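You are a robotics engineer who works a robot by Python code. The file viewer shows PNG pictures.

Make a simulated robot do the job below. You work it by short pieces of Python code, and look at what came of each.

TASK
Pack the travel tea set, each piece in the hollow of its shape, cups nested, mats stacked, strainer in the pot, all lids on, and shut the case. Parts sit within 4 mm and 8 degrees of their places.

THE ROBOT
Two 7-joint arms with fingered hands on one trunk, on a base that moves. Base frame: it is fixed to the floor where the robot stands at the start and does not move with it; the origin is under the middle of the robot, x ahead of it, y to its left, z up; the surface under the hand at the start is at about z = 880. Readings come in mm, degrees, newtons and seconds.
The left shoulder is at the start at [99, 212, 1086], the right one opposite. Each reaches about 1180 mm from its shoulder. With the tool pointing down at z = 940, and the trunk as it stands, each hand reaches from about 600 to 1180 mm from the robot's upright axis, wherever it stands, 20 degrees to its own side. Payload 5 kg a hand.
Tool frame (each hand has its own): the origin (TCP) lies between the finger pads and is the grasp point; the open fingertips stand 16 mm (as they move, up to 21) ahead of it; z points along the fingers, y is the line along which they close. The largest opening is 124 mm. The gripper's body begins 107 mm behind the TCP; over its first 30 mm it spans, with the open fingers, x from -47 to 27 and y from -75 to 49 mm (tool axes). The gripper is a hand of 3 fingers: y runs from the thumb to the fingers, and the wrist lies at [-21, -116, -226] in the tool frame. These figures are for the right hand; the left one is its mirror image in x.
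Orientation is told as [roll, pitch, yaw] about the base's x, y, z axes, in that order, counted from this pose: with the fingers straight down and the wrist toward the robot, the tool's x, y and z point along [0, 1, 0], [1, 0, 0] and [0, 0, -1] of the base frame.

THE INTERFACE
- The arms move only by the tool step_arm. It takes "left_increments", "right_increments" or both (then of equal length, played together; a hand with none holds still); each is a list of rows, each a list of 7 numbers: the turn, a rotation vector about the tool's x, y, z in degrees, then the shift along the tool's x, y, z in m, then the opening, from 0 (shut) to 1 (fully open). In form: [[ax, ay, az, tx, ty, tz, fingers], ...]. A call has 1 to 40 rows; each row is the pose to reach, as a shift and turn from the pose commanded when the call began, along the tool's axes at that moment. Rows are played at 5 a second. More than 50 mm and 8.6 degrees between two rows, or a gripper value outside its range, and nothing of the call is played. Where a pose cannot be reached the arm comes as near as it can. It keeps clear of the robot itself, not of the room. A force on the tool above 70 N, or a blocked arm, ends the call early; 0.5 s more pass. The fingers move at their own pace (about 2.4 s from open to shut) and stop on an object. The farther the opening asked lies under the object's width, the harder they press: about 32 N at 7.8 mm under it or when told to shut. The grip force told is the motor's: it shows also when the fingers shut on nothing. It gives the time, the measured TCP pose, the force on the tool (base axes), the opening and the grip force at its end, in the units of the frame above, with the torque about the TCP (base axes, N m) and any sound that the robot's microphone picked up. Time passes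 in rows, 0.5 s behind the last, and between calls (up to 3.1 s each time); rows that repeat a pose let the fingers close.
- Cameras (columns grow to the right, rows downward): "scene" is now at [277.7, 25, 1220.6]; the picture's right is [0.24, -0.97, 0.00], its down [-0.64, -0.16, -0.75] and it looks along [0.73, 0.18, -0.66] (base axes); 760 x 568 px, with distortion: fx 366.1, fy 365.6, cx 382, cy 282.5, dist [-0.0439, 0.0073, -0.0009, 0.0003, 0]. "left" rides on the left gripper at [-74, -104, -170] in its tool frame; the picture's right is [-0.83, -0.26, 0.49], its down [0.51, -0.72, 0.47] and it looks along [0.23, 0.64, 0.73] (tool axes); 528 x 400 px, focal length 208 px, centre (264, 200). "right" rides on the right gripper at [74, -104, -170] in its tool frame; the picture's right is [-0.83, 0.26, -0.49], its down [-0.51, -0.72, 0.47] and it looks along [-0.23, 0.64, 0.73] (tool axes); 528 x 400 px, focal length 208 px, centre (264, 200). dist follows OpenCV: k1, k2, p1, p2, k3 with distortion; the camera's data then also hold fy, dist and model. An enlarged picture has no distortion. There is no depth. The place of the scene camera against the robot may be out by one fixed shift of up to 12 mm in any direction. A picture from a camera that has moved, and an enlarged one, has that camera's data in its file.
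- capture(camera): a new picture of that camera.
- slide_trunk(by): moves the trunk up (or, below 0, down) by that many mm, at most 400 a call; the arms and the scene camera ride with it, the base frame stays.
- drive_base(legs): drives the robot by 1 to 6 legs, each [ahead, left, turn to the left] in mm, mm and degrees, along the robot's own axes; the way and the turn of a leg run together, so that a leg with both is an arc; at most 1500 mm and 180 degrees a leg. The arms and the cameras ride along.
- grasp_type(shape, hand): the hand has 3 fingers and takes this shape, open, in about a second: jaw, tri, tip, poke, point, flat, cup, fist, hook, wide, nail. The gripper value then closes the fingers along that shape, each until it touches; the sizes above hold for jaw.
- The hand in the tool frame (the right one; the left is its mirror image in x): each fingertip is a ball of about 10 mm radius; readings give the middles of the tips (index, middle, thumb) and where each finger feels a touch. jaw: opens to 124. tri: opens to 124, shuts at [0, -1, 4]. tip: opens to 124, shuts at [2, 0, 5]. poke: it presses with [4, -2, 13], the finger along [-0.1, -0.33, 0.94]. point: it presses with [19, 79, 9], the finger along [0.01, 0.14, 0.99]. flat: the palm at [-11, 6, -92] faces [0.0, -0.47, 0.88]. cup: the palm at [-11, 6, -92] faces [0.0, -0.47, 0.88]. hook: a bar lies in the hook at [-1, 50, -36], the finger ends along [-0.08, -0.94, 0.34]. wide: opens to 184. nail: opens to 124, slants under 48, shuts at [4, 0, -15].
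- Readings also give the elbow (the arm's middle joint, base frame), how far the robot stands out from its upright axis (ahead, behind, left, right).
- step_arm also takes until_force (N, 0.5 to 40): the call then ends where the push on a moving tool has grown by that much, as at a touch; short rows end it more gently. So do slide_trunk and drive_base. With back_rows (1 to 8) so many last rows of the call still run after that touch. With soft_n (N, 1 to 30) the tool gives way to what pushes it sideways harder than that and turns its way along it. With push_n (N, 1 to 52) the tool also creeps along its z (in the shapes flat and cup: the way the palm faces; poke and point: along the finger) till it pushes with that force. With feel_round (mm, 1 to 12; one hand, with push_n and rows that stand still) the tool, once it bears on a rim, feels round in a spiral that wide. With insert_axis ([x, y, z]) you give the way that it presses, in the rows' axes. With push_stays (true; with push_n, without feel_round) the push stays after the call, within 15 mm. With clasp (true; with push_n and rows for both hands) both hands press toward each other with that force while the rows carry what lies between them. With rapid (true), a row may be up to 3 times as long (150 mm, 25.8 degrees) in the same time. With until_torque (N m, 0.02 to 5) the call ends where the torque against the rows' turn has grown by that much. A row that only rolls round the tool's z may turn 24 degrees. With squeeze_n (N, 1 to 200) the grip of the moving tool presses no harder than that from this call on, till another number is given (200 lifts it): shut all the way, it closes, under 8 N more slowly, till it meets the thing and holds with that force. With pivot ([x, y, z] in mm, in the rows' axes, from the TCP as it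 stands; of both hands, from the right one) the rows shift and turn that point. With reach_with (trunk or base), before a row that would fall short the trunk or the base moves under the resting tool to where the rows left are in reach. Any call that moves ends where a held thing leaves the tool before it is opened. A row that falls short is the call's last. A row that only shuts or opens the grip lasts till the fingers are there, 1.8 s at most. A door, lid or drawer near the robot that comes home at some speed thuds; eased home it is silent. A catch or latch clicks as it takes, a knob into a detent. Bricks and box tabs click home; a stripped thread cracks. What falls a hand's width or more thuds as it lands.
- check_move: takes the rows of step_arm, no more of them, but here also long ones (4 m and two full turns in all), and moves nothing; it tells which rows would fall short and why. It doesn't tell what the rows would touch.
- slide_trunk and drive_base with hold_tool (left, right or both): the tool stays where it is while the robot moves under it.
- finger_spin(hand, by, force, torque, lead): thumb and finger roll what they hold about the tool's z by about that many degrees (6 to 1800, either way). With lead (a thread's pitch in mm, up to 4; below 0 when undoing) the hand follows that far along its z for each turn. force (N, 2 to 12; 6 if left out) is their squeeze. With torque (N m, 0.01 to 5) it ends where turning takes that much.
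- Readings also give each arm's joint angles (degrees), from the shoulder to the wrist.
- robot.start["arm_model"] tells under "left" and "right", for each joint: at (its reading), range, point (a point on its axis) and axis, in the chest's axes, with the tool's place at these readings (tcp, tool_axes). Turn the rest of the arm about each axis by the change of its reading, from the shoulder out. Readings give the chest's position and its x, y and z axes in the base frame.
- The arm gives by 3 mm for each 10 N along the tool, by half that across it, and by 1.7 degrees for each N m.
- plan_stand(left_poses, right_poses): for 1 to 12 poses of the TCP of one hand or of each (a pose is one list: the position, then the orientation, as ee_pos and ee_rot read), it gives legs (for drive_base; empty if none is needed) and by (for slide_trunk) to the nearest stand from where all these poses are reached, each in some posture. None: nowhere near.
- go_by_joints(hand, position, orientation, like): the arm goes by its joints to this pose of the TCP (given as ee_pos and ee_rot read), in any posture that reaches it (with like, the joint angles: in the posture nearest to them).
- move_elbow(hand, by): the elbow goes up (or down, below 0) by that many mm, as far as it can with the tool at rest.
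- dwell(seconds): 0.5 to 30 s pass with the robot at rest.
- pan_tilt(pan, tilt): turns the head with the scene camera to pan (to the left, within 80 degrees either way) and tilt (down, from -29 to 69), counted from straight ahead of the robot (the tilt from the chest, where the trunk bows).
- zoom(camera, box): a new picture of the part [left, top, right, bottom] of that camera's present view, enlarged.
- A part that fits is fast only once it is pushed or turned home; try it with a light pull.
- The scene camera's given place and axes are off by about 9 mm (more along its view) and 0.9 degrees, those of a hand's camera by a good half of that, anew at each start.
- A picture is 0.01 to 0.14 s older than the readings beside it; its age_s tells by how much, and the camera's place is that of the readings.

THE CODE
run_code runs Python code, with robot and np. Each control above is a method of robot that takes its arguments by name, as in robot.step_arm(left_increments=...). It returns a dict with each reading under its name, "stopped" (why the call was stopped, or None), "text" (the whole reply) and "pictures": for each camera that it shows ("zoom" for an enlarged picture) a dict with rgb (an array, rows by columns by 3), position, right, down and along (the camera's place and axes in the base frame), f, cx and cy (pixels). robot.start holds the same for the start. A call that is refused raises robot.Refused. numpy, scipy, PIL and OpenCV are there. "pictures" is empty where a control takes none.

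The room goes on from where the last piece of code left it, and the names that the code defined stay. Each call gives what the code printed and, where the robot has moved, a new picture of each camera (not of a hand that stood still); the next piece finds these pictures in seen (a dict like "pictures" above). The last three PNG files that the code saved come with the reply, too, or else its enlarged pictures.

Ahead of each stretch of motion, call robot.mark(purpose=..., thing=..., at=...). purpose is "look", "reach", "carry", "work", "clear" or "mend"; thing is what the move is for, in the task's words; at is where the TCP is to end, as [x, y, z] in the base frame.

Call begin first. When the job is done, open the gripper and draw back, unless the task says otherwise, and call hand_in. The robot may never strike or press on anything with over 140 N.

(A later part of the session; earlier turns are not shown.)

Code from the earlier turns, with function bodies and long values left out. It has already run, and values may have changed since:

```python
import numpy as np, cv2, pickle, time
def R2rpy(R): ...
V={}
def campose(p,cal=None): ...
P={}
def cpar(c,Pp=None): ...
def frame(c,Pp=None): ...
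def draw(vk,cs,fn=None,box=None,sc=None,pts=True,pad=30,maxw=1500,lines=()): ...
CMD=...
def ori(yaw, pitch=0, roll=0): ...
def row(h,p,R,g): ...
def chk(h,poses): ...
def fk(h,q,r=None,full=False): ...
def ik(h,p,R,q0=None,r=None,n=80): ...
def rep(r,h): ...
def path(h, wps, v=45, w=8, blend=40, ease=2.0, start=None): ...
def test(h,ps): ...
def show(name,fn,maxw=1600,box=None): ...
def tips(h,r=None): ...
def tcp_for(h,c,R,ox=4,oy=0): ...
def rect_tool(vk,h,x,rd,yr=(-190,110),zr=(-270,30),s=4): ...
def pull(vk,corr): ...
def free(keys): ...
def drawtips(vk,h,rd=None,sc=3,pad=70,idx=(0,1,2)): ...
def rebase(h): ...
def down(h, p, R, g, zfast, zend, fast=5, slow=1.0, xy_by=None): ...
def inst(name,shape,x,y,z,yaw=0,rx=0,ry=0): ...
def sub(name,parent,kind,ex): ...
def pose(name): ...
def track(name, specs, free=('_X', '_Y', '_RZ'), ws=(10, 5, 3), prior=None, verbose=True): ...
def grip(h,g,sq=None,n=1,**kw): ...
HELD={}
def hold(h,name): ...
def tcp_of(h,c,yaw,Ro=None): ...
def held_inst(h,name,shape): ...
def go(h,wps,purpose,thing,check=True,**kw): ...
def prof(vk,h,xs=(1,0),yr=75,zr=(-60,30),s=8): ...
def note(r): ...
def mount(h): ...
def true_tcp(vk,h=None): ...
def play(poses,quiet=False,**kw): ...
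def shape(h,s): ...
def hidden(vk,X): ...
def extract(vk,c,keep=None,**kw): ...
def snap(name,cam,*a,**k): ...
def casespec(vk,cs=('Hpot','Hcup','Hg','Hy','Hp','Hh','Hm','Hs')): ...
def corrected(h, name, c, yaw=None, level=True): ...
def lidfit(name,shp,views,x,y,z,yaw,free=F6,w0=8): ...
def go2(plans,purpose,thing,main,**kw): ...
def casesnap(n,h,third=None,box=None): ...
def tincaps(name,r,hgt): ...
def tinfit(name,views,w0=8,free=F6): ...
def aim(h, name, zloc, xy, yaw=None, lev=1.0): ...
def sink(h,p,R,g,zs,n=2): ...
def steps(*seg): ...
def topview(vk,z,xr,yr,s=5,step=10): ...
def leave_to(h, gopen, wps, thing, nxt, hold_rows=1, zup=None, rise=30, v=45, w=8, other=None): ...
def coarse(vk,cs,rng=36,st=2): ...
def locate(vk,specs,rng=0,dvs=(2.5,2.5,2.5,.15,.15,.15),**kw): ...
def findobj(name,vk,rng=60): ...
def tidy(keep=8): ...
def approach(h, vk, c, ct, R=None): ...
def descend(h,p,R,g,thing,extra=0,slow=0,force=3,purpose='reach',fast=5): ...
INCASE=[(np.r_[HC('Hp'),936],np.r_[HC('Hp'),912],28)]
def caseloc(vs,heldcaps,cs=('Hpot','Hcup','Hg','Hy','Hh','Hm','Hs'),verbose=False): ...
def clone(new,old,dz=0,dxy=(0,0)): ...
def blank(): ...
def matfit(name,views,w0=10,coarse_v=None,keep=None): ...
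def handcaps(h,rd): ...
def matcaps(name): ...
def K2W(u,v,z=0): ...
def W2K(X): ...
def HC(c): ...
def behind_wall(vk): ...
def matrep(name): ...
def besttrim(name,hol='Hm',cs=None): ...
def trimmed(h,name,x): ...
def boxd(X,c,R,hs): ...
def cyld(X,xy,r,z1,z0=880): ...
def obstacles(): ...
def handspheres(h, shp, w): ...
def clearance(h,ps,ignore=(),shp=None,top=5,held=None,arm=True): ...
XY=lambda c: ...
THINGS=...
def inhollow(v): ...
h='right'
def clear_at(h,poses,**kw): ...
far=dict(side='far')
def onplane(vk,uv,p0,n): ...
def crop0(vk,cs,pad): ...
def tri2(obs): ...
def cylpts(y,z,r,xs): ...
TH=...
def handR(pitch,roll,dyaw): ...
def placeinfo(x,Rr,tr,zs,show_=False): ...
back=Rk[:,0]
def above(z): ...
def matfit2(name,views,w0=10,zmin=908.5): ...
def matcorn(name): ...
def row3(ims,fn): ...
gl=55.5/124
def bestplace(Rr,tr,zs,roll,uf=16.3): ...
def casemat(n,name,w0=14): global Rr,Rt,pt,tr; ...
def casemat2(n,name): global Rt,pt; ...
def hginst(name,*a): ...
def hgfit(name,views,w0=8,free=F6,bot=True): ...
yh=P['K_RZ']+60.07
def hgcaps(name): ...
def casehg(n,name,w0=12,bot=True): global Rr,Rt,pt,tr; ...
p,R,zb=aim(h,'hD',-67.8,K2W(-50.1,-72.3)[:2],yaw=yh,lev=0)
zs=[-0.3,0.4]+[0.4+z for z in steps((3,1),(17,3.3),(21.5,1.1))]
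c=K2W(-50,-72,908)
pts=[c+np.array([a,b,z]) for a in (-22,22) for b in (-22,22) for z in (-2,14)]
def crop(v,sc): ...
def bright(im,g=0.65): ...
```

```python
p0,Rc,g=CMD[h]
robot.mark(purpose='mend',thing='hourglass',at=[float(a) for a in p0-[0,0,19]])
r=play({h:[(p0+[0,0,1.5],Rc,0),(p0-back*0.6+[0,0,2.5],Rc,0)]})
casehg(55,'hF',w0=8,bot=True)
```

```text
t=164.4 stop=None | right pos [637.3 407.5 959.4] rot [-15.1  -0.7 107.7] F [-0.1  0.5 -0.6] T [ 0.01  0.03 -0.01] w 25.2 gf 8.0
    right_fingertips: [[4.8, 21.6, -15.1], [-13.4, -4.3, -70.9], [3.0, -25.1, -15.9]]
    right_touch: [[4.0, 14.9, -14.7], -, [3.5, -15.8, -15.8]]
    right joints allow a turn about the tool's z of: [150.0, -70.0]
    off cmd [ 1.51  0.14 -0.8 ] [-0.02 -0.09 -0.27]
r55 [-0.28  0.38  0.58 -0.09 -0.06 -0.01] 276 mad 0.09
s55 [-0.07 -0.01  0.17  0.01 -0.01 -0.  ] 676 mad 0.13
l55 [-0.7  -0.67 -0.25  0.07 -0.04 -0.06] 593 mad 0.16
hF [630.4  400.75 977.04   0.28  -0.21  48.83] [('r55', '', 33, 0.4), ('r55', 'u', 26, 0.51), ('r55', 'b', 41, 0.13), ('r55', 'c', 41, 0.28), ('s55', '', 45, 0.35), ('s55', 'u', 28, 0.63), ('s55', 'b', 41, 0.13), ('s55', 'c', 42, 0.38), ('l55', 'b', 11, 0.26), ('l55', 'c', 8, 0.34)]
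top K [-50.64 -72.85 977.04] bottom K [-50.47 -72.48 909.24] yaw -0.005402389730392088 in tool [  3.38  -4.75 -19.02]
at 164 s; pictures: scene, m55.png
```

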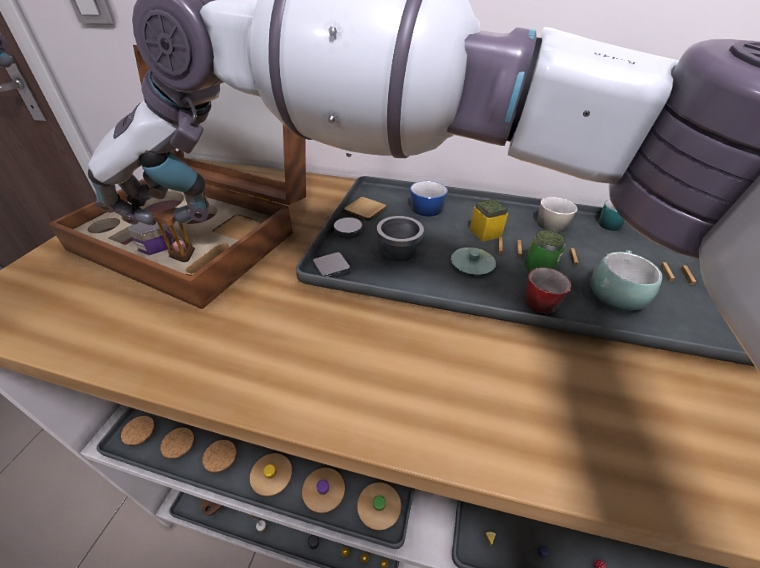

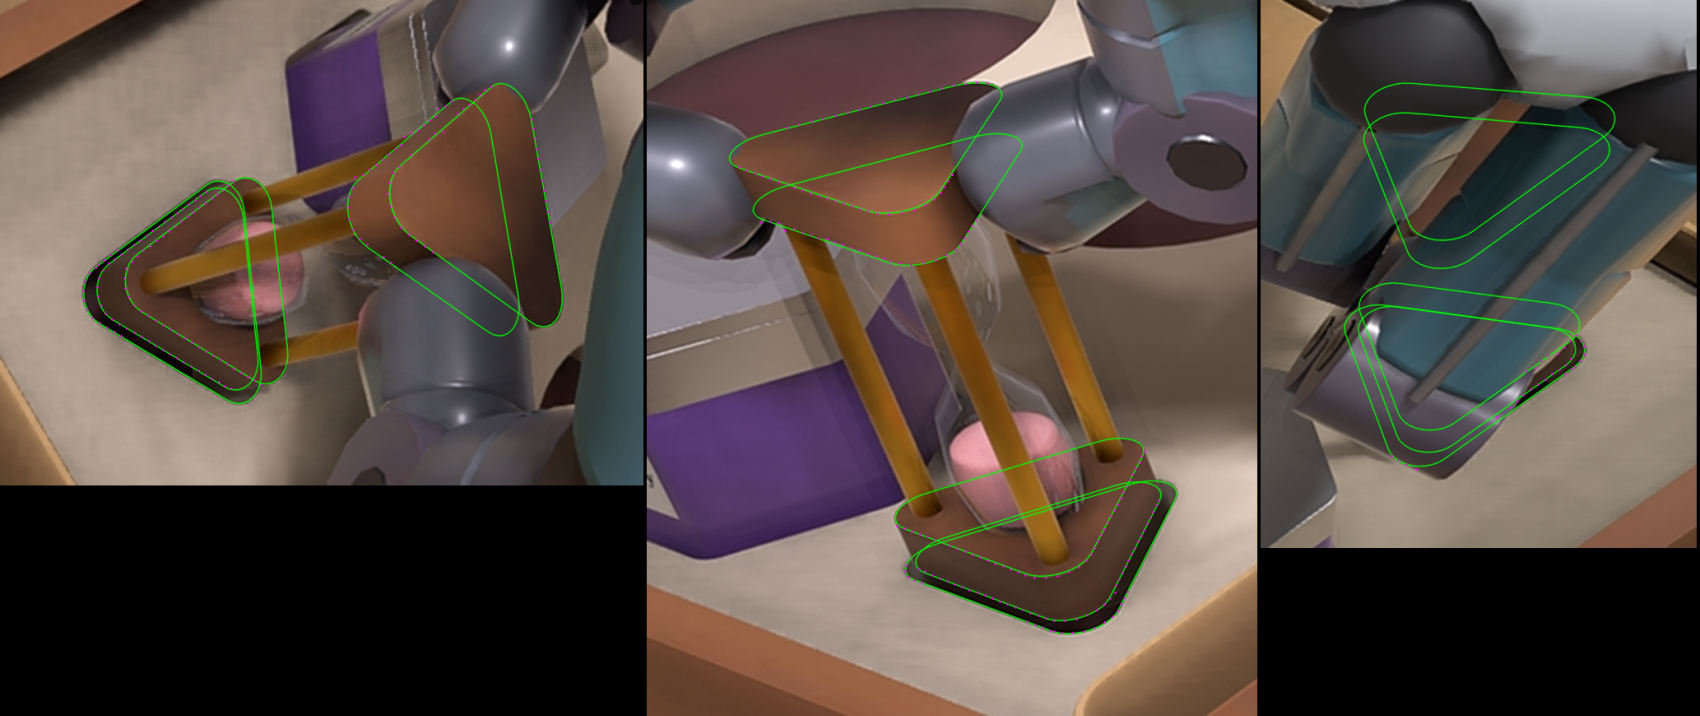

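```python
p0,Rc,g=CMD[h]
robot.mark(purpose='carry',thing='hourglass',at=[float(a) for a in p0-[0,0,20.6]])
zs=steps((4,1),(18,3),(22.5,1.1))
r=play({h:sink(h,p0+back*0.1,Rc,0,zs,n=1)},until_force=2.5)
casehg(56,'hG',w0=8,bot=False)
```

```text
t=167.5 stop=None | right pos [636.9 407.1 937.4] rot [-15.1  -0.7 107.7] F [-0.4  0.9  1.2] T [-0.02  0.02 -0.02] w 25.2 gf 7.7
    right_fingertips: [[4.8, 21.6, -15.1], [-13.4, -4.3, -70.9], [3.0, -25.1, -15.9]]
    right_touch: [[5.1, 15.5, -14.8], -, [2.9, -15.5, -16.5]]
    right joints allow a turn about the tool's z of: [150.0, -70.0]
    off cmd [ 1.01 -0.24 -0.3 ] [-0.02 -0.09 -0.27]
r56 [ 0.35 -0.25  1.06 -0.    0.01  0.07] 266 mad 0.06
s56 [ 0.07  0.29  0.37  0.05 -0.02 -0.01] 616 mad 0.17
l56 [-0.76 -1.01 -0.29  0.04 -0.03 -0.04] 598 mad 0.15
hG [630.2  399.84 956.41  -0.56  -1.73  48.9 ] [('r56', '', 32, 0.34), ('r56', 'u', 27, 0.52), ('r56', 'c', 13, 0.08), ('s56', '', 50, 0.63), ('s56', 'u', 27, 0.25), ('s56', 'c', 4, 0.63)]
top K [-50.66 -73.79 956.41] bottom K [-48.53 -74.03 888.64] yaw 0.06589655211601553 in tool [  3.46  -4.92 -19.76]
at 167 s; pictures: scene, right, m56.png
```

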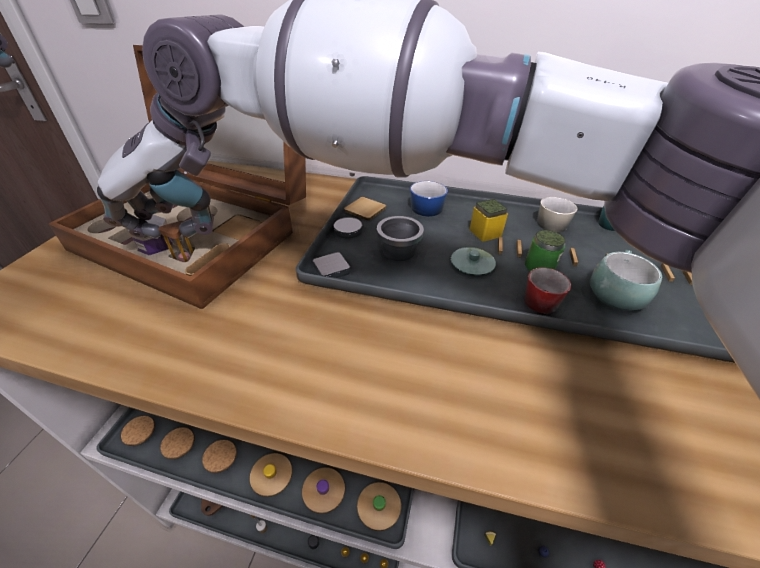

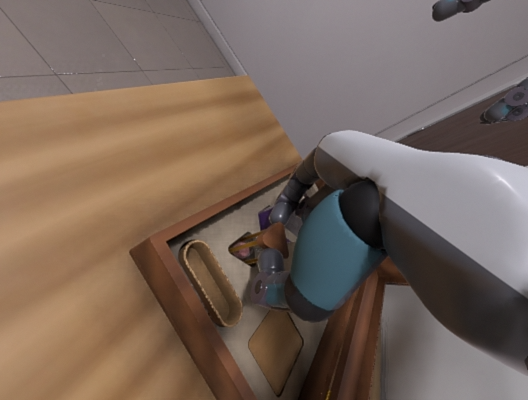

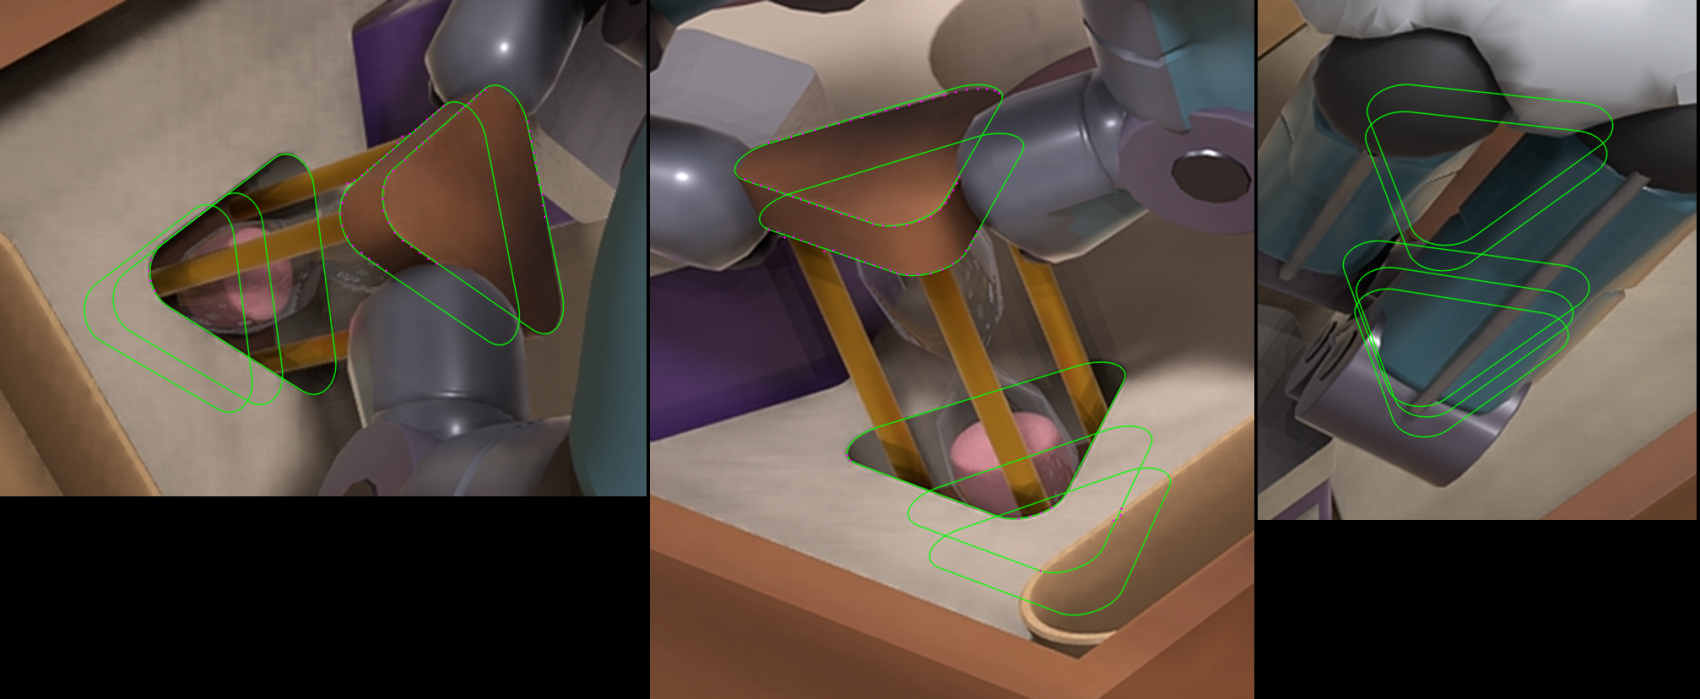

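```python
THINGS['hg']=(K2W(-50,-72)[:2],19.5,956.5); INCASE.append((K2W(-50,-72,950),K2W(-50,-72,910),19))
yw=P['m1_yaw']-90; Rg=ori(yw,0,9); cm=np.array([P['m1_x'],P['m1_y'],P['mat_z']])
pg=cm-Rg@np.array([5.2,-0.4,-2.4]); print(pg)
p0,Rc,g0=CMD[h]; go_=35/124
ps=[(p0,Rc,go_)]+[(p0+[0,0,z],Rc,go_) for z in (4,12)]
ps+=path(h,[(p0+[2,-4,55],Rc,gl,25),(np.array([690,215,1005]),ori(45,0,11),gl,70),(np.r_[pg[:2]+[-25,-8],985],Rg,gl,40),(pg+[0,0,20],Rg,gl)],v=45,w=8,ease=1.5,start=ps[-1])
d=clearance(h,ps,ignore=('table','foam','hg','ptin'),top=7); clear_at(h,ps[3:],ignore=('table','foam'),top=4); clear_at(h,[ps[-1],(pg-[0,0,3],Rg,51/124)],ignore=('table',))
test(h,ps)
```

```text
[862.6  182.82 890.4 ]
clear: caselid -23 r23 (53, -96, -173) | rlid 17 r23 (0, -38, -10) | wallF 22 r1 (6, 47, -20) | rimL 23 r23 (8, -58, -23) | wallR 29 r1 (8, -52, -24) | blue 40 r23 (-6, 54, -17) | rimB 43 r23 (6, 54, -17)
clear: caselid -23 r20 (53, -96, -173) | hg 13 r1 (0, -38, -10) | ptin 16 r1 (0, 35, 1) | rlid 17 r20 (0, -38, -10)
clear: caselid -25 r2 (63, -100, -172) | rlid 2 r2 (0, -59, -24) | rimL 6 r2 (8, -59, -24) | rimB 35 r2 (6, 65, -47) | blue 40 r2 (-13, 41, -40)
23 rows: every row is in reach
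at 167 s; pictures: scene
```

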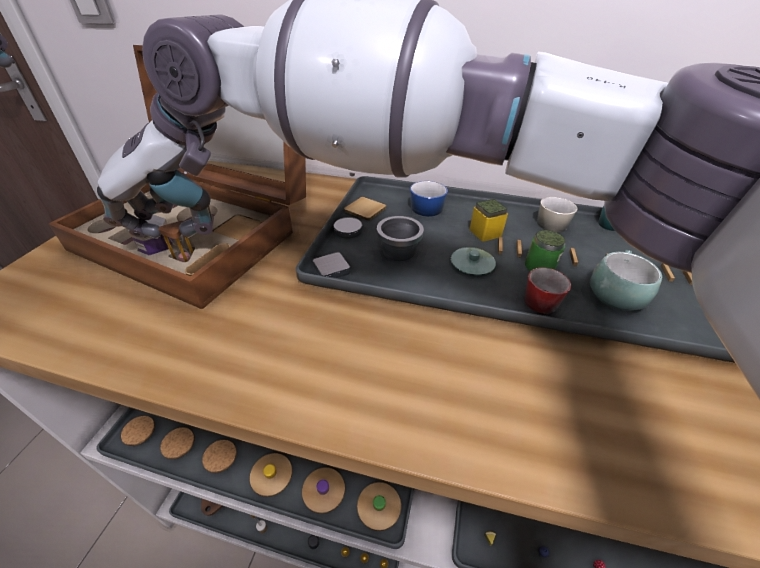

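```python
O=obstacles()
for ro in (-6,-9,-12):
  for cx in (-3,0):
    Rg=ori(yw,0,ro); pg=cm-Rg@np.array([cx,-0.4,0]); low=(np.array([[x,0,-1.6] for x in (-4.5,6.5)])@Rg.T)[:,2].min(); pg[2]=886.1-low
    X=TH@Rg.T+pg
    print(ro,cx,pg.round(1),'rlid %.1f rimL %.1f'%(cyld(X,np.array([787.5,196.8]),23.6,897.8).min(),O['rimL'](X).min()),end=' ')
    clear_at(h,[(pg+[0,0,20],Rg,gl),(pg,Rg,51/124)],ignore=('table','rlid','rimL'),top=2)
```

```text
-6 -3 [865.6 190.8 885. ] rlid -0.9 rimL 4.5 clear: caselid -10 r2 (74, -104, -170) | rimB 36 r2 (6, 65, -47)
-6 0 [864.5 188.  885. ] rlid -0.9 rimL 7.2 clear: caselid -7 r2 (74, -104, -170) | blue 34 r2 (-14, 41, -51)
-9 -3 [865.6 190.8 885.2] rlid -1.4 rimL 5.5 clear: caselid -0 r2 (74, -104, -170) | blue 34 r2 (-14, 41, -51)
-9 0 [864.5 188.  885.2] rlid -1.4 rimL 8.2 clear: caselid 3 r2 (74, -104, -170) | blue 31 r2 (-14, 41, -51)
-12 -3 [865.6 190.7 885.5] rlid -1.9 rimL 6.6 clear: caselid 9 r2 (74, -104, -170) | blue 31 r2 (-14, 41, -51)
-12 0 [864.5 188.  885.5] rlid -1.9 rimL 9.2 clear: caselid 12 r2 (74, -104, -170) | blue 29 r2 (-14, 41, -51)
at 167 s; pictures: none, as the robot has not moved
```

```python
Rg=ori(yw,-1.2,-14); pg=cm-Rg@np.array([-1.5,-0.4,-2.0]); print(pg)
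p0,Rc,g0=CMD[h]
ps=[(p0,Rc,go_)]+[(p0+[0,0,z],Rc,go_) for z in (4,12)]
ps+=path(h,[(p0+[2,-4,55],Rc,gl,25),(np.array([700,185,1005]),ori(40,0,0),gl,70),(np.r_[pg[:2]+[-20,-14],975],Rg,gl,35),(pg+[0,0,20],Rg,gl)],v=45,w=8,ease=1.5,start=ps[-1])
d=clear_at(h,ps[3:],ignore=('table','foam'),top=6)
if test(h,ps) and d>8:
    robot.mark(purpose='clear',thing='hourglass',at=[float(a) for a in ps[4][0]])
    r=play({h:ps[:1]},quiet=True) if False else None
    robot.mark(purpose='reach',thing='mat',at=[float(a) for a in pg])
    r=play({h:ps})
    snap('r57','right',[20,60,400,400],4); snap('s57','scene',[230,20,460,260],5)
    show('r57','o1.png',1100); show('s57','o2.png',1100)
```

```text
[865.18 189.81 890.37]
clear: hg 13 r1 (0, -38, -10) | ptin 16 r1 (0, 35, 1) | caselid 17 r20 (74, -104, -170) | rlid 19 r20 (0, -38, -10) | rimL 24 r20 (0, -38, -10) | blue 36 r20 (-13, 41, -40)
23 rows: every row is in reach
t=173.4 stop=None | right pos [866.4 190.8 908.5] rot [ 13.9   1.3 -20.9] F [ 0.1 -0.2  0. ] T [-0.01 -0.01 -0.01] w 55.1 gf 0.2
    right_fingertips: [[3.0, 38.1, -7.7], [-13.6, -3.7, -56.6], [0.4, -38.9, -9.7]]
    right joints allow a turn about the tool's z of: [100.0, -170.0]
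    off cmd [ 1.22  0.99 -1.87] [-0.06  0.13 -0.35]
o1.png scale 0.7236842105263158
o2.png scale 0.889967637540453
at 173 s; pictures: scene, right, o1.png, o2.png
```

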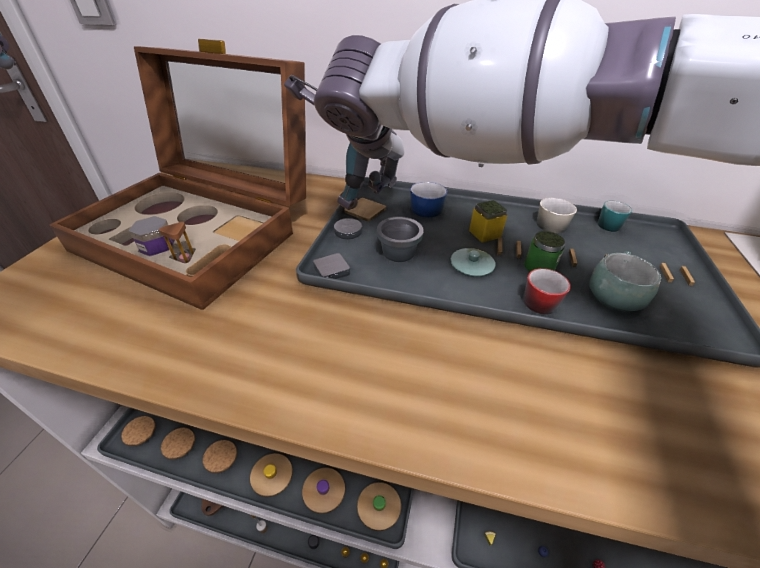

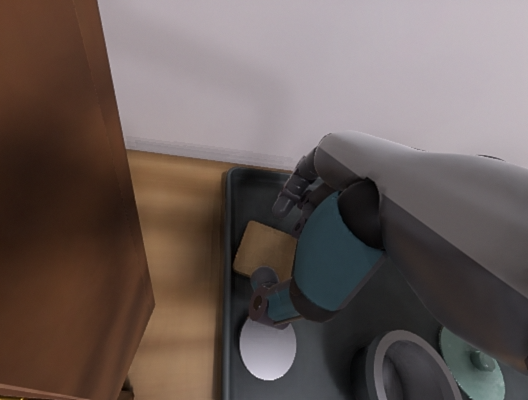

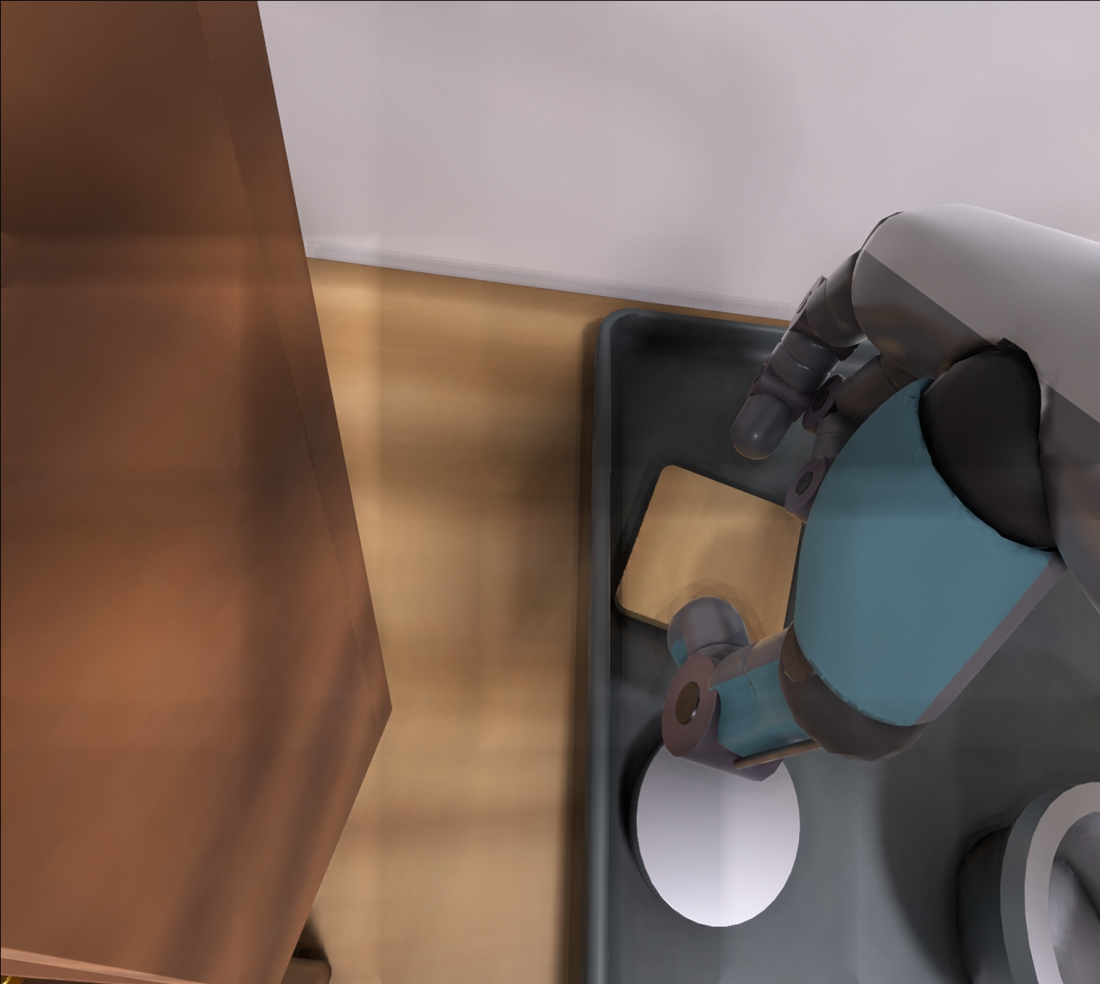

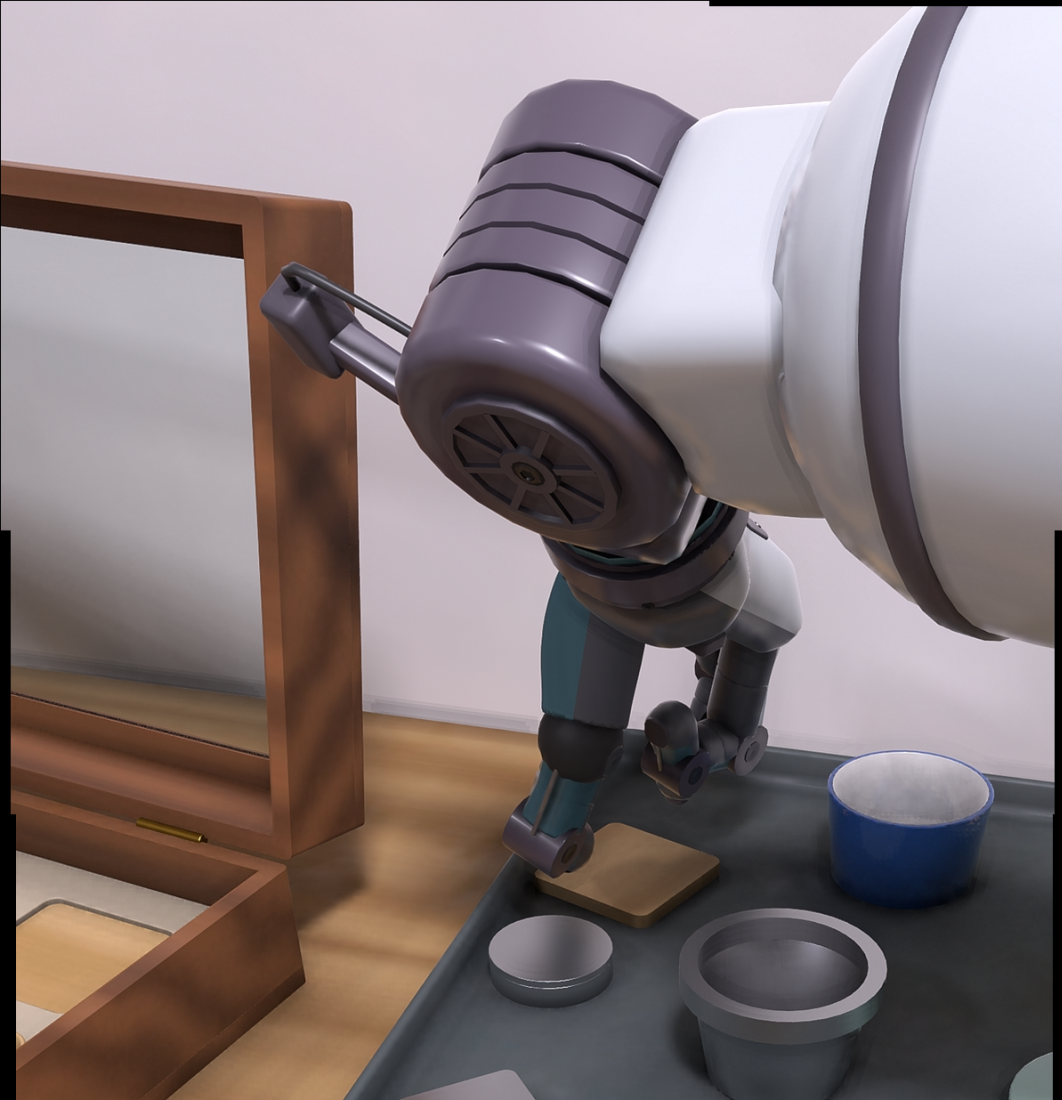

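```python
locate('r57',{'m1':{},'rlid':{},'str':{},'stri':{}},rng=20)
inst('mD','mat',P['m1_x'],P['m1_y'],P['mat_z'],P['m1_yaw']); track('mD',{('r57','mD'):{}},ws=(5,3))
pt,Rt=true_tcp('r57'); print('true',pt,R2rpy(Rt),'cmd',CMD[h][0],R2rpy(CMD[h][1]), 'cam K',W2K(campose(V['r57'])[1]))
cm=np.array([P['mD_X'],P['mD_Y'],P['mat_z']])
p,R=approach(h,'r57',cm,[-1.5,-0.6,-2.0],ori(P['mD_RZ']-90,-1.0,-14)); print(p)
r=descend(h,p,R,CMD[h][2],'mat',extra=3.5,slow=3,force=2.3)
snap('r58','right',[150,140,480,400],4); snap('s58','scene',[300,150,440,260],6)
locate('r58',{'rlid':{},'str':{},'stri':{}},rng=20)
pt,Rt=true_tcp('r58'); print('true',pt,R2rpy(Rt),'cmd',CMD[h][0])
clone('mD1','mD'); track('mD1',{('r58','mD1'):{}},ws=(6,3)); print('in tool',Rt.T@(frame('mD1')[1]-pt))
row3([draw('r58',['mD1','rlid'],pad=60,sc=1.5),draw('s58',['mD1','rlid'],pad=120,sc=2)],'m58.png')
```

```text
dv r57 [-1.    0.88  0.08  0.05  0.04  0.12] ('r57', 'm1') 85 med 0.08 mad 0.41 | ('r57', 'rlid') 56 med -0.74 mad 0.74 | ('r57', 'str') 32 med -0.31 mad 0.31 | ('r57', 'stri') 24 med 0.06 mad 0.12 | 
mD [864.14 188.38 891.96   0.     0.    69.3 ] sd {'_X': 0.08, '_Y': 0.07, '_RZ': 0.21} ('r57', 'mD') 85 med -0.04 mad 0.15 | 
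true [866.05 189.65 909.15] [ 13.98   1.46 -20.78] cmd [865.18 189.81 910.37] [ 14.     1.2  -20.54] cam K [ 132.75 -185.4  1090.16]
[864.5  190.16 891.59]
t=177.0 stop=stopped in row 14 (right hand): the force on the tool changed by as much as was asked; the commanded pose now lies on the row's line, as far along as the tool got | right pos [864.7 189.3 888.7] rot [ 14.2   0.8 -20.7] F [ 0.8 -0.3  0. ] T [-0.03 -0.04  0.03] w 55.6 gf 0.1
    right_fingertips: [[2.4, 37.2, -7.9], [-13.6, -3.7, -56.6], [2.2, -37.9, -11.0]]
    right_touch: [[-5.2, 34.8, 1.6], -, -]
    right joints allow a turn about the tool's z of: [100.0, -170.0]
    stopped in row 14 (right hand): the force on the tool changed by as much as was asked; the commanded pose now lies on the row's line, as far along as the tool got
    off cmd [ 0.2  -0.86  0.  ] [ 0.19 -0.   -0.24]
dv r58 [ 0.22  1.3  -0.77 -0.1  -0.06 -0.17] ('r58', 'rlid') 53 med -0.36 mad 0.47 | ('r58', 'str') 21 med -0.28 mad 0.28 | ('r58', 'stri') 17 med 0.11 mad 0.15 | 
true [864.82 188.89 888.9 ] [ 14.16   0.96 -20.66] cmd [864.5  190.16 888.7 ]
mD1 [863.86 188.46 891.96   0.     0.    69.37] sd {'_X': 0.08, '_Y': 0.06, '_RZ': 0.21} ('r58', 'mD1') 71 med -0.13 mad 0.20 | 
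in tool [ 0.02 -0.8  -3.14]
at 177 s; pictures: scene, right, m58.png
```

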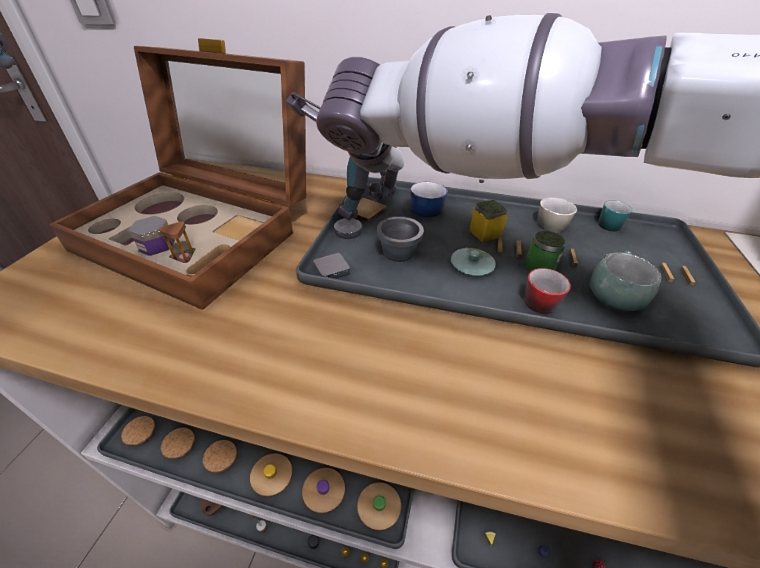

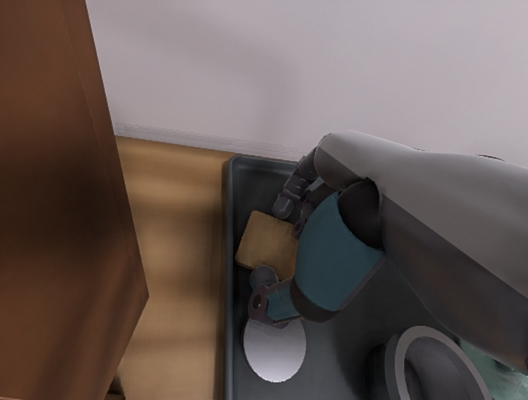

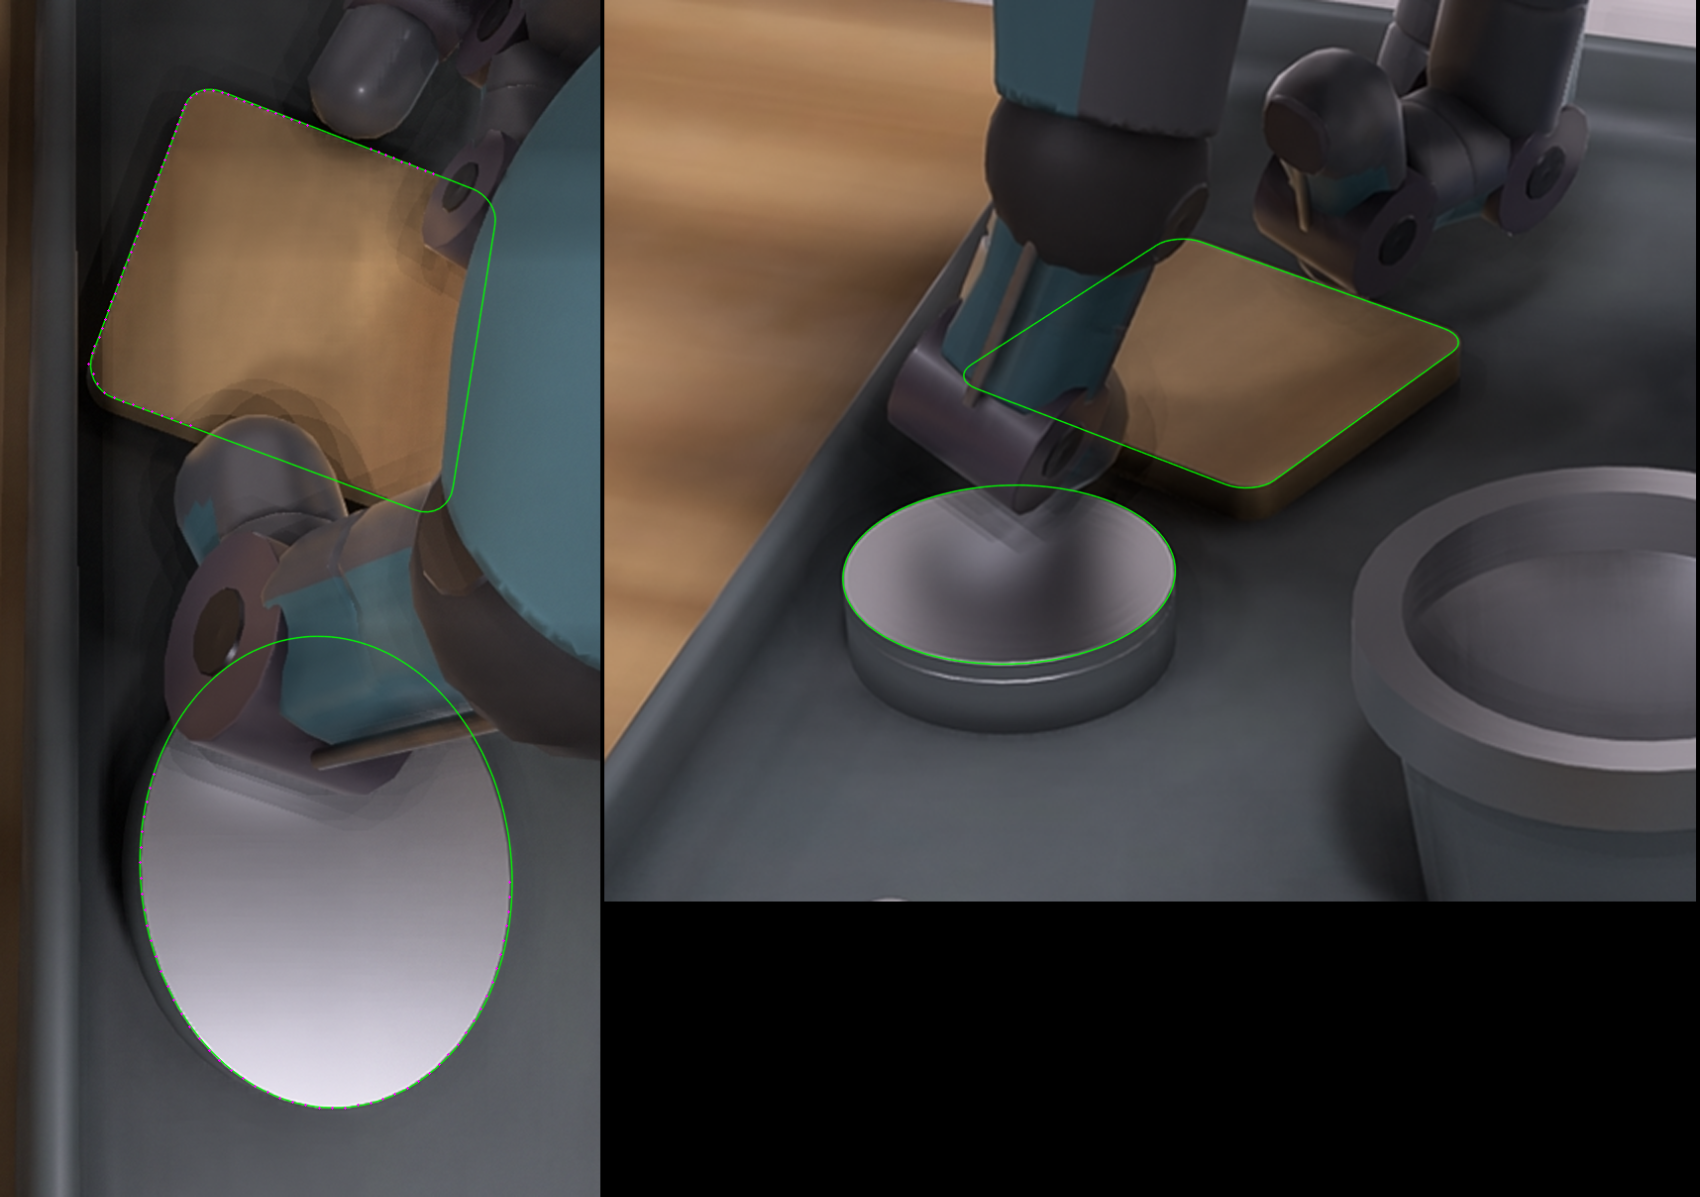

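```python
p0,Rc,g=CMD[h]
dn=Rc[:,2]*0.5+np.array([0,0,-0.5])
r=play({h:[(p0+dn*d,Rc,0) for d in (2,3.8,4.4,4.4)]},squeeze_n=13)
if 49<r['right_gripper_width']<53 and r['right_grasp_force']>10:
    p0,Rc,g=CMD[h]
    robot.mark(purpose='carry',thing='mat',at=[float(a) for a in K2W(46,-92,917)])
    r=play({h:[(p0+[0,0,z],Rc,0) for z in (1.5,3,4.5,6.5,10,15,21)]})
snap('r59','right',[150,140,480,400],4); snap('s59','scene',[300,150,440,260],6)
locate('s59',{'str':far,'stri':far},dvs=(1,1,1,.05,.05,.05),verbose=False)
inst('rl1','rlid',P['rlid_x'],P['rlid_y'],cpar('rlid')[2]); track('rl1',{('s59','rl1'):far},free=('_X','_Y'))
locate('r59',{'rl1':{},'str':{},'stri':{}},rng=20)
pt,Rt=true_tcp('r59'); inst('mD2','mat',*(pt+Rt@[0,-0.3,-3.8]),P['mD1_RZ'])
matfit('mD2',['r59','s59'],w0=10)
Rr=Rt.T@frame('mD2')[0]; tr=Rt.T@(frame('mD2')[1]-pt); HELD[h]=(Rr,tr); print(tr,Rr[:,2])
row3([draw('r59',['mD2'],pad=60,sc=1.5),draw('s59',['mD2','rl1'],pad=120,sc=1.5)],'m59.png')
```

```text
t=178.2 stop=None | right pos [866.1 189.6 886.8] rot [ 14.3   0.9 -20.6] F [0.1 0.1 4.1] T [0.01 0.05 0.  ] w 50.7 gf 13.4
    right_fingertips: [[2.7, 33.8, -13.0], [-13.2, -3.6, -64.4], [2.8, -35.1, -12.7]]
    right_touch: [[-2.9, 28.5, -4.4], -, [-1.8, -30.4, -2.9]]
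    right joints allow a turn about the tool's z of: [100.0, -170.0]
    off cmd [ 1.44 -1.07  2.43] [ 0.32  0.06 -0.14]
t=179.9 stop=None | right pos [866.2 190.5 905.3] rot [ 14.3   0.8 -20.6] F [-0.6  0.  -0.4] T [-0.01  0.03  0.01] w 50.7 gf 13.4
    right_fingertips: [[2.7, 33.8, -13.0], [-12.6, -2.8, -70.7], [2.2, -34.9, -12.6]]
    right_touch: [[-2.6, 28.3, -4.1], -, [-1.4, -28.9, -2.6]]
    right joints allow a turn about the tool's z of: [100.0, -170.0]
    off cmd [ 1.54 -0.17 -0.07] [ 0.29 -0.04 -0.14]
rl1 [786.72 196.36 897.94   0.     0.     0.  ] sd {'_X': 0.11, '_Y': 0.1} ('s59', 'rl1') 46 med -0.01 mad 0.07 | 
dv r59 [-0.51  0.91 -1.08 -0.09 -0.1  -0.12] ('r59', 'rl1') 63 med -0.42 mad 0.49 | ('r59', 'str') 32 med -0.30 mad 0.30 | ('r59', 'stri') 29 med 0.19 mad 0.19 | 
mD2 [864.5  189.67 910.93  -0.4    0.37  69.97] sd {'_X': 0.1, '_Y': 0.06, '_Z': 0.12, '_RX': 0.32, '_RY': 0.11, '_RZ': 0.15} ('r59', 'mD2') 68 med -0.06 mad 0.22 | ('s59', 'mD2') 63 med -0.01 mad 0.45 | ('r59', 'mD2b') 13 med 0.07 mad 0.07 | ('s59', 'mD2b') 52 med 0.36 mad 0.37 | 
[ 0.52 -0.71 -5.34] [ 0.25 -0.01 -0.97]
at 180 s; pictures: scene, right, m59.png
```

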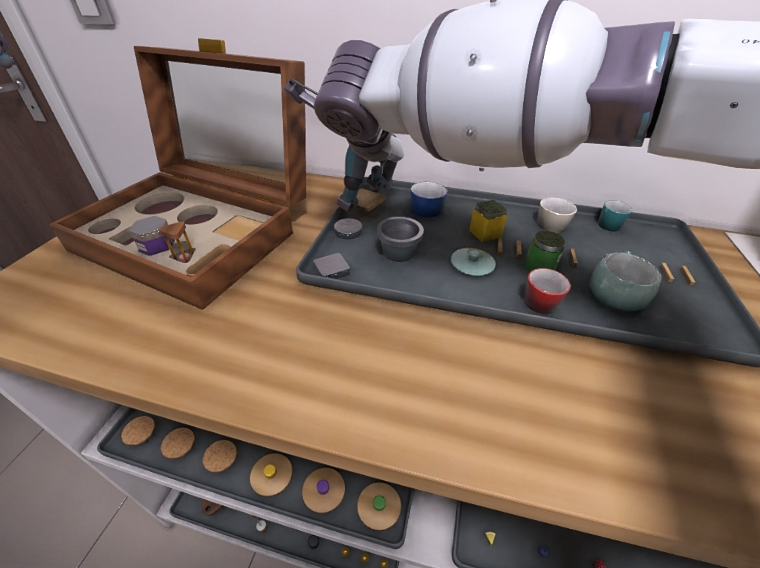

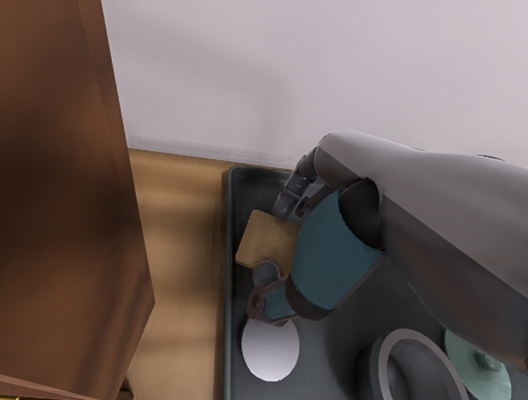

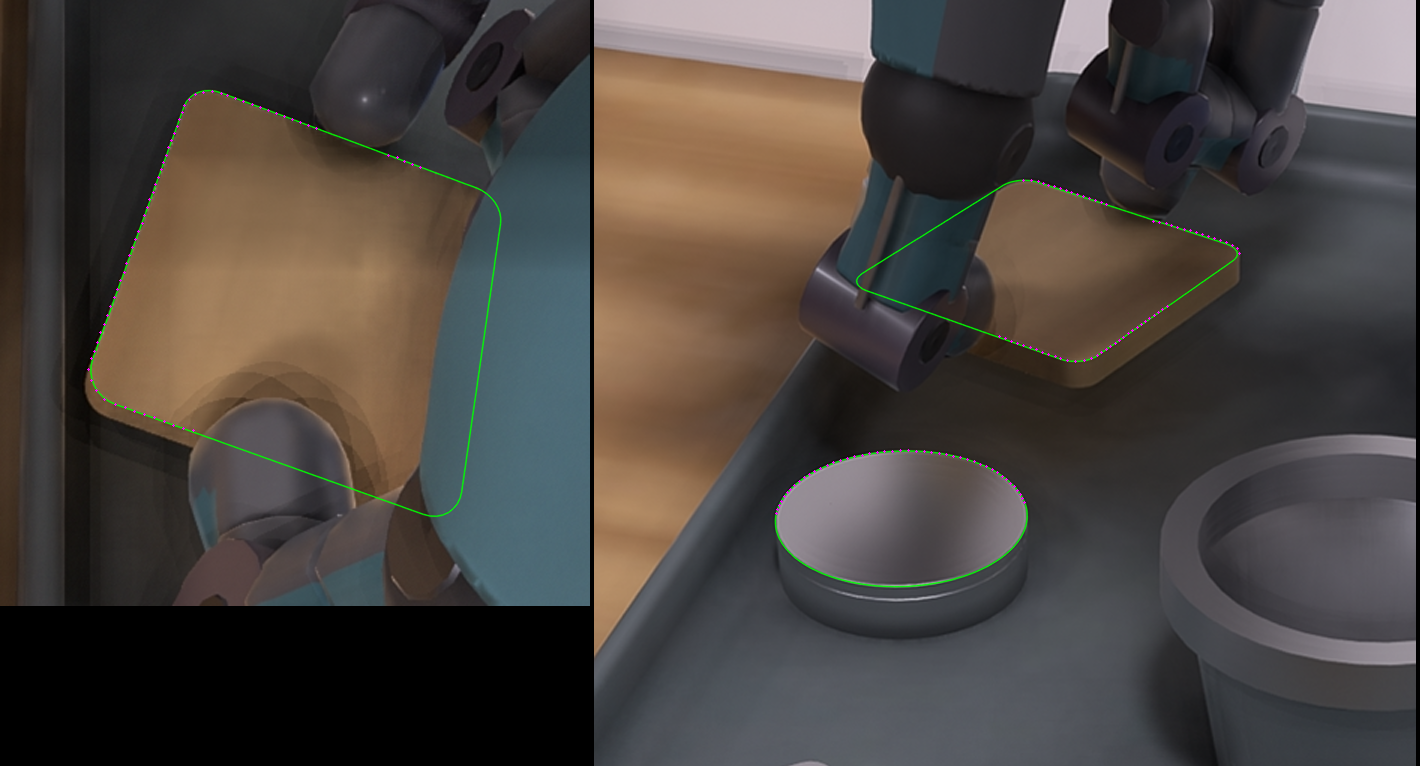

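```python
THINGS['rlid']=(np.array([786.9,196.5]),23.7,898)
matsph=[[*(tr+Rr@[a,b,-3]),4] for a in (-27,0,27) for b in (-27,0,27)]
x=bestplace(Rr,tr,906.15,2.0,uf=15.0)
Rp=handR(*x[3:]); ph=K2W(x[0]+0.7,x[1],x[2]+7)
p0,Rc,g=CMD[h]
wps=[(np.r_[p0[:2]+[-14,-14],975],Rc,0,35),(np.array([695,185,1005]),ori(40,0,0),0,70),(np.r_[ph[:2]+[-18,-12],985],handR(x[3],5,x[5]),0,35),(ph,Rp,0)]
ps=path(h,wps,v=44,w=8,ease=3)
d=clearance(h,ps,ignore=('table','foam','rimL','rlid'),top=7,held=matsph)
if test(h,ps) and d>3:
    robot.mark(purpose='carry',thing='mat',at=[float(a) for a in ph])
    r=play({h:ps})
    casemat(60,'mD3')
    x=bestplace(Rr,tr,906.15,2.0,uf=15.0)
```

```text
[ 45.3  -91.41 915.64   2.08   2.    -1.95] wall 0.7 foam 7.9 margin 0.22 umin 16.2 umax 74.6 v -121.5 -62.5 {'FL': [20.5, -64.2, 906.7], 'FR': [19.3, -119.3, 908.2], 'BL': [73.2, -64.9, 922.6], 'BR': [72.1, -120.0, 924.1]}
clear: wallR 7 r18 (8, -59, -24) | caselid 18 r1 (74, -104, -170) | wallB 21 r18 (-26, 27, -10) | blue 35 r1 (-13, 41, -40) | hg 39 r16 (26, 26, 4) | rimB 44 r1 (6, 54, -19) | ptin 56 r17 (6, 54, -19)
18 rows: every row is in reach
t=183.9 stop=None | right pos [721.3 362.5 921.8] rot [-1.9  2.2 76.7] F [0.7 0.7 0. ] T [0.01 0.   0.01] w 50.7 gf 12.6
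    right_fingertips: [[2.7, 33.8, -13.0], [-12.6, -2.8, -70.7], [2.2, -34.9, -12.6]]
    right_touch: [[-3.2, 28.7, -4.5], -, [-2.7, -29.4, -2.0]]
    right joints allow a turn about the tool's z of: [120.0, -70.0]
    off cmd [-0.28 -1.21 -0.84] [-0.09  0.12 -0.12]
r60 [ 0.63 -0.22  0.43 -0.03 -0.02 -0.01] 719 mad 0.14
s60 [ 0.19 -0.01 -0.08  0.02 -0.   -0.02] 931 mad 0.18
l60 [-0.74 -0.38 -0.28  0.1  -0.04 -0.08] 617 mad 0.18
mD3 [720.93 362.77 927.18  -5.96 -18.57 166.44] sd {'_X': 0.05, '_Y': 0.04, '_Z': 0.06, '_RX': 0.14, '_RY': 0.18, '_RZ': 0.11} ('r60', 'mD3') 66 med 0.05 mad 0.16 | ('s60', 'mD3') 82 med -0.01 mad 0.12 | ('l60', 'mD3') 79 med 0.00 mad 0.11 | ('r60', 'mD3b') 9 med -0.43 mad 0.43 | ('s60', 'mD3b') 49 med 0.00 mad 0.08 | ('l60', 'mD3b') 32 med -0.27 mad 0.27 | 
margin -0.15 umin 17.5 umax 75.6 v -122.2 -63.0 {'FL': [22.3, -64.7, 911.8], 'FR': [20.7, -119.7, 913.2], 'BL': [74.2, -65.6, 930.1], 'BR': [72.7, -120.7, 931.6]}
true K [ 46.05 -92.05 922.21] [-1.86  2.19 76.7 ] in tool [ 0.32 -0.63 -4.97] [ 0.3  -0.01 -0.95]
[ 44.57 -91.45 916.77   1.     2.    -1.44] wall 0.7 foam 9.6 margin 0.25 umin 16.2 umax 73.8 v -121.5 -62.6 {'FL': [20.5, -64.1, 906.8], 'FR': [19.6, -119.2, 907.2], 'BL': [72.4, -64.9, 925.3], 'BR': [71.5, -120.0, 925.6]}
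at 184 s; pictures: scene, right, m60.png
```

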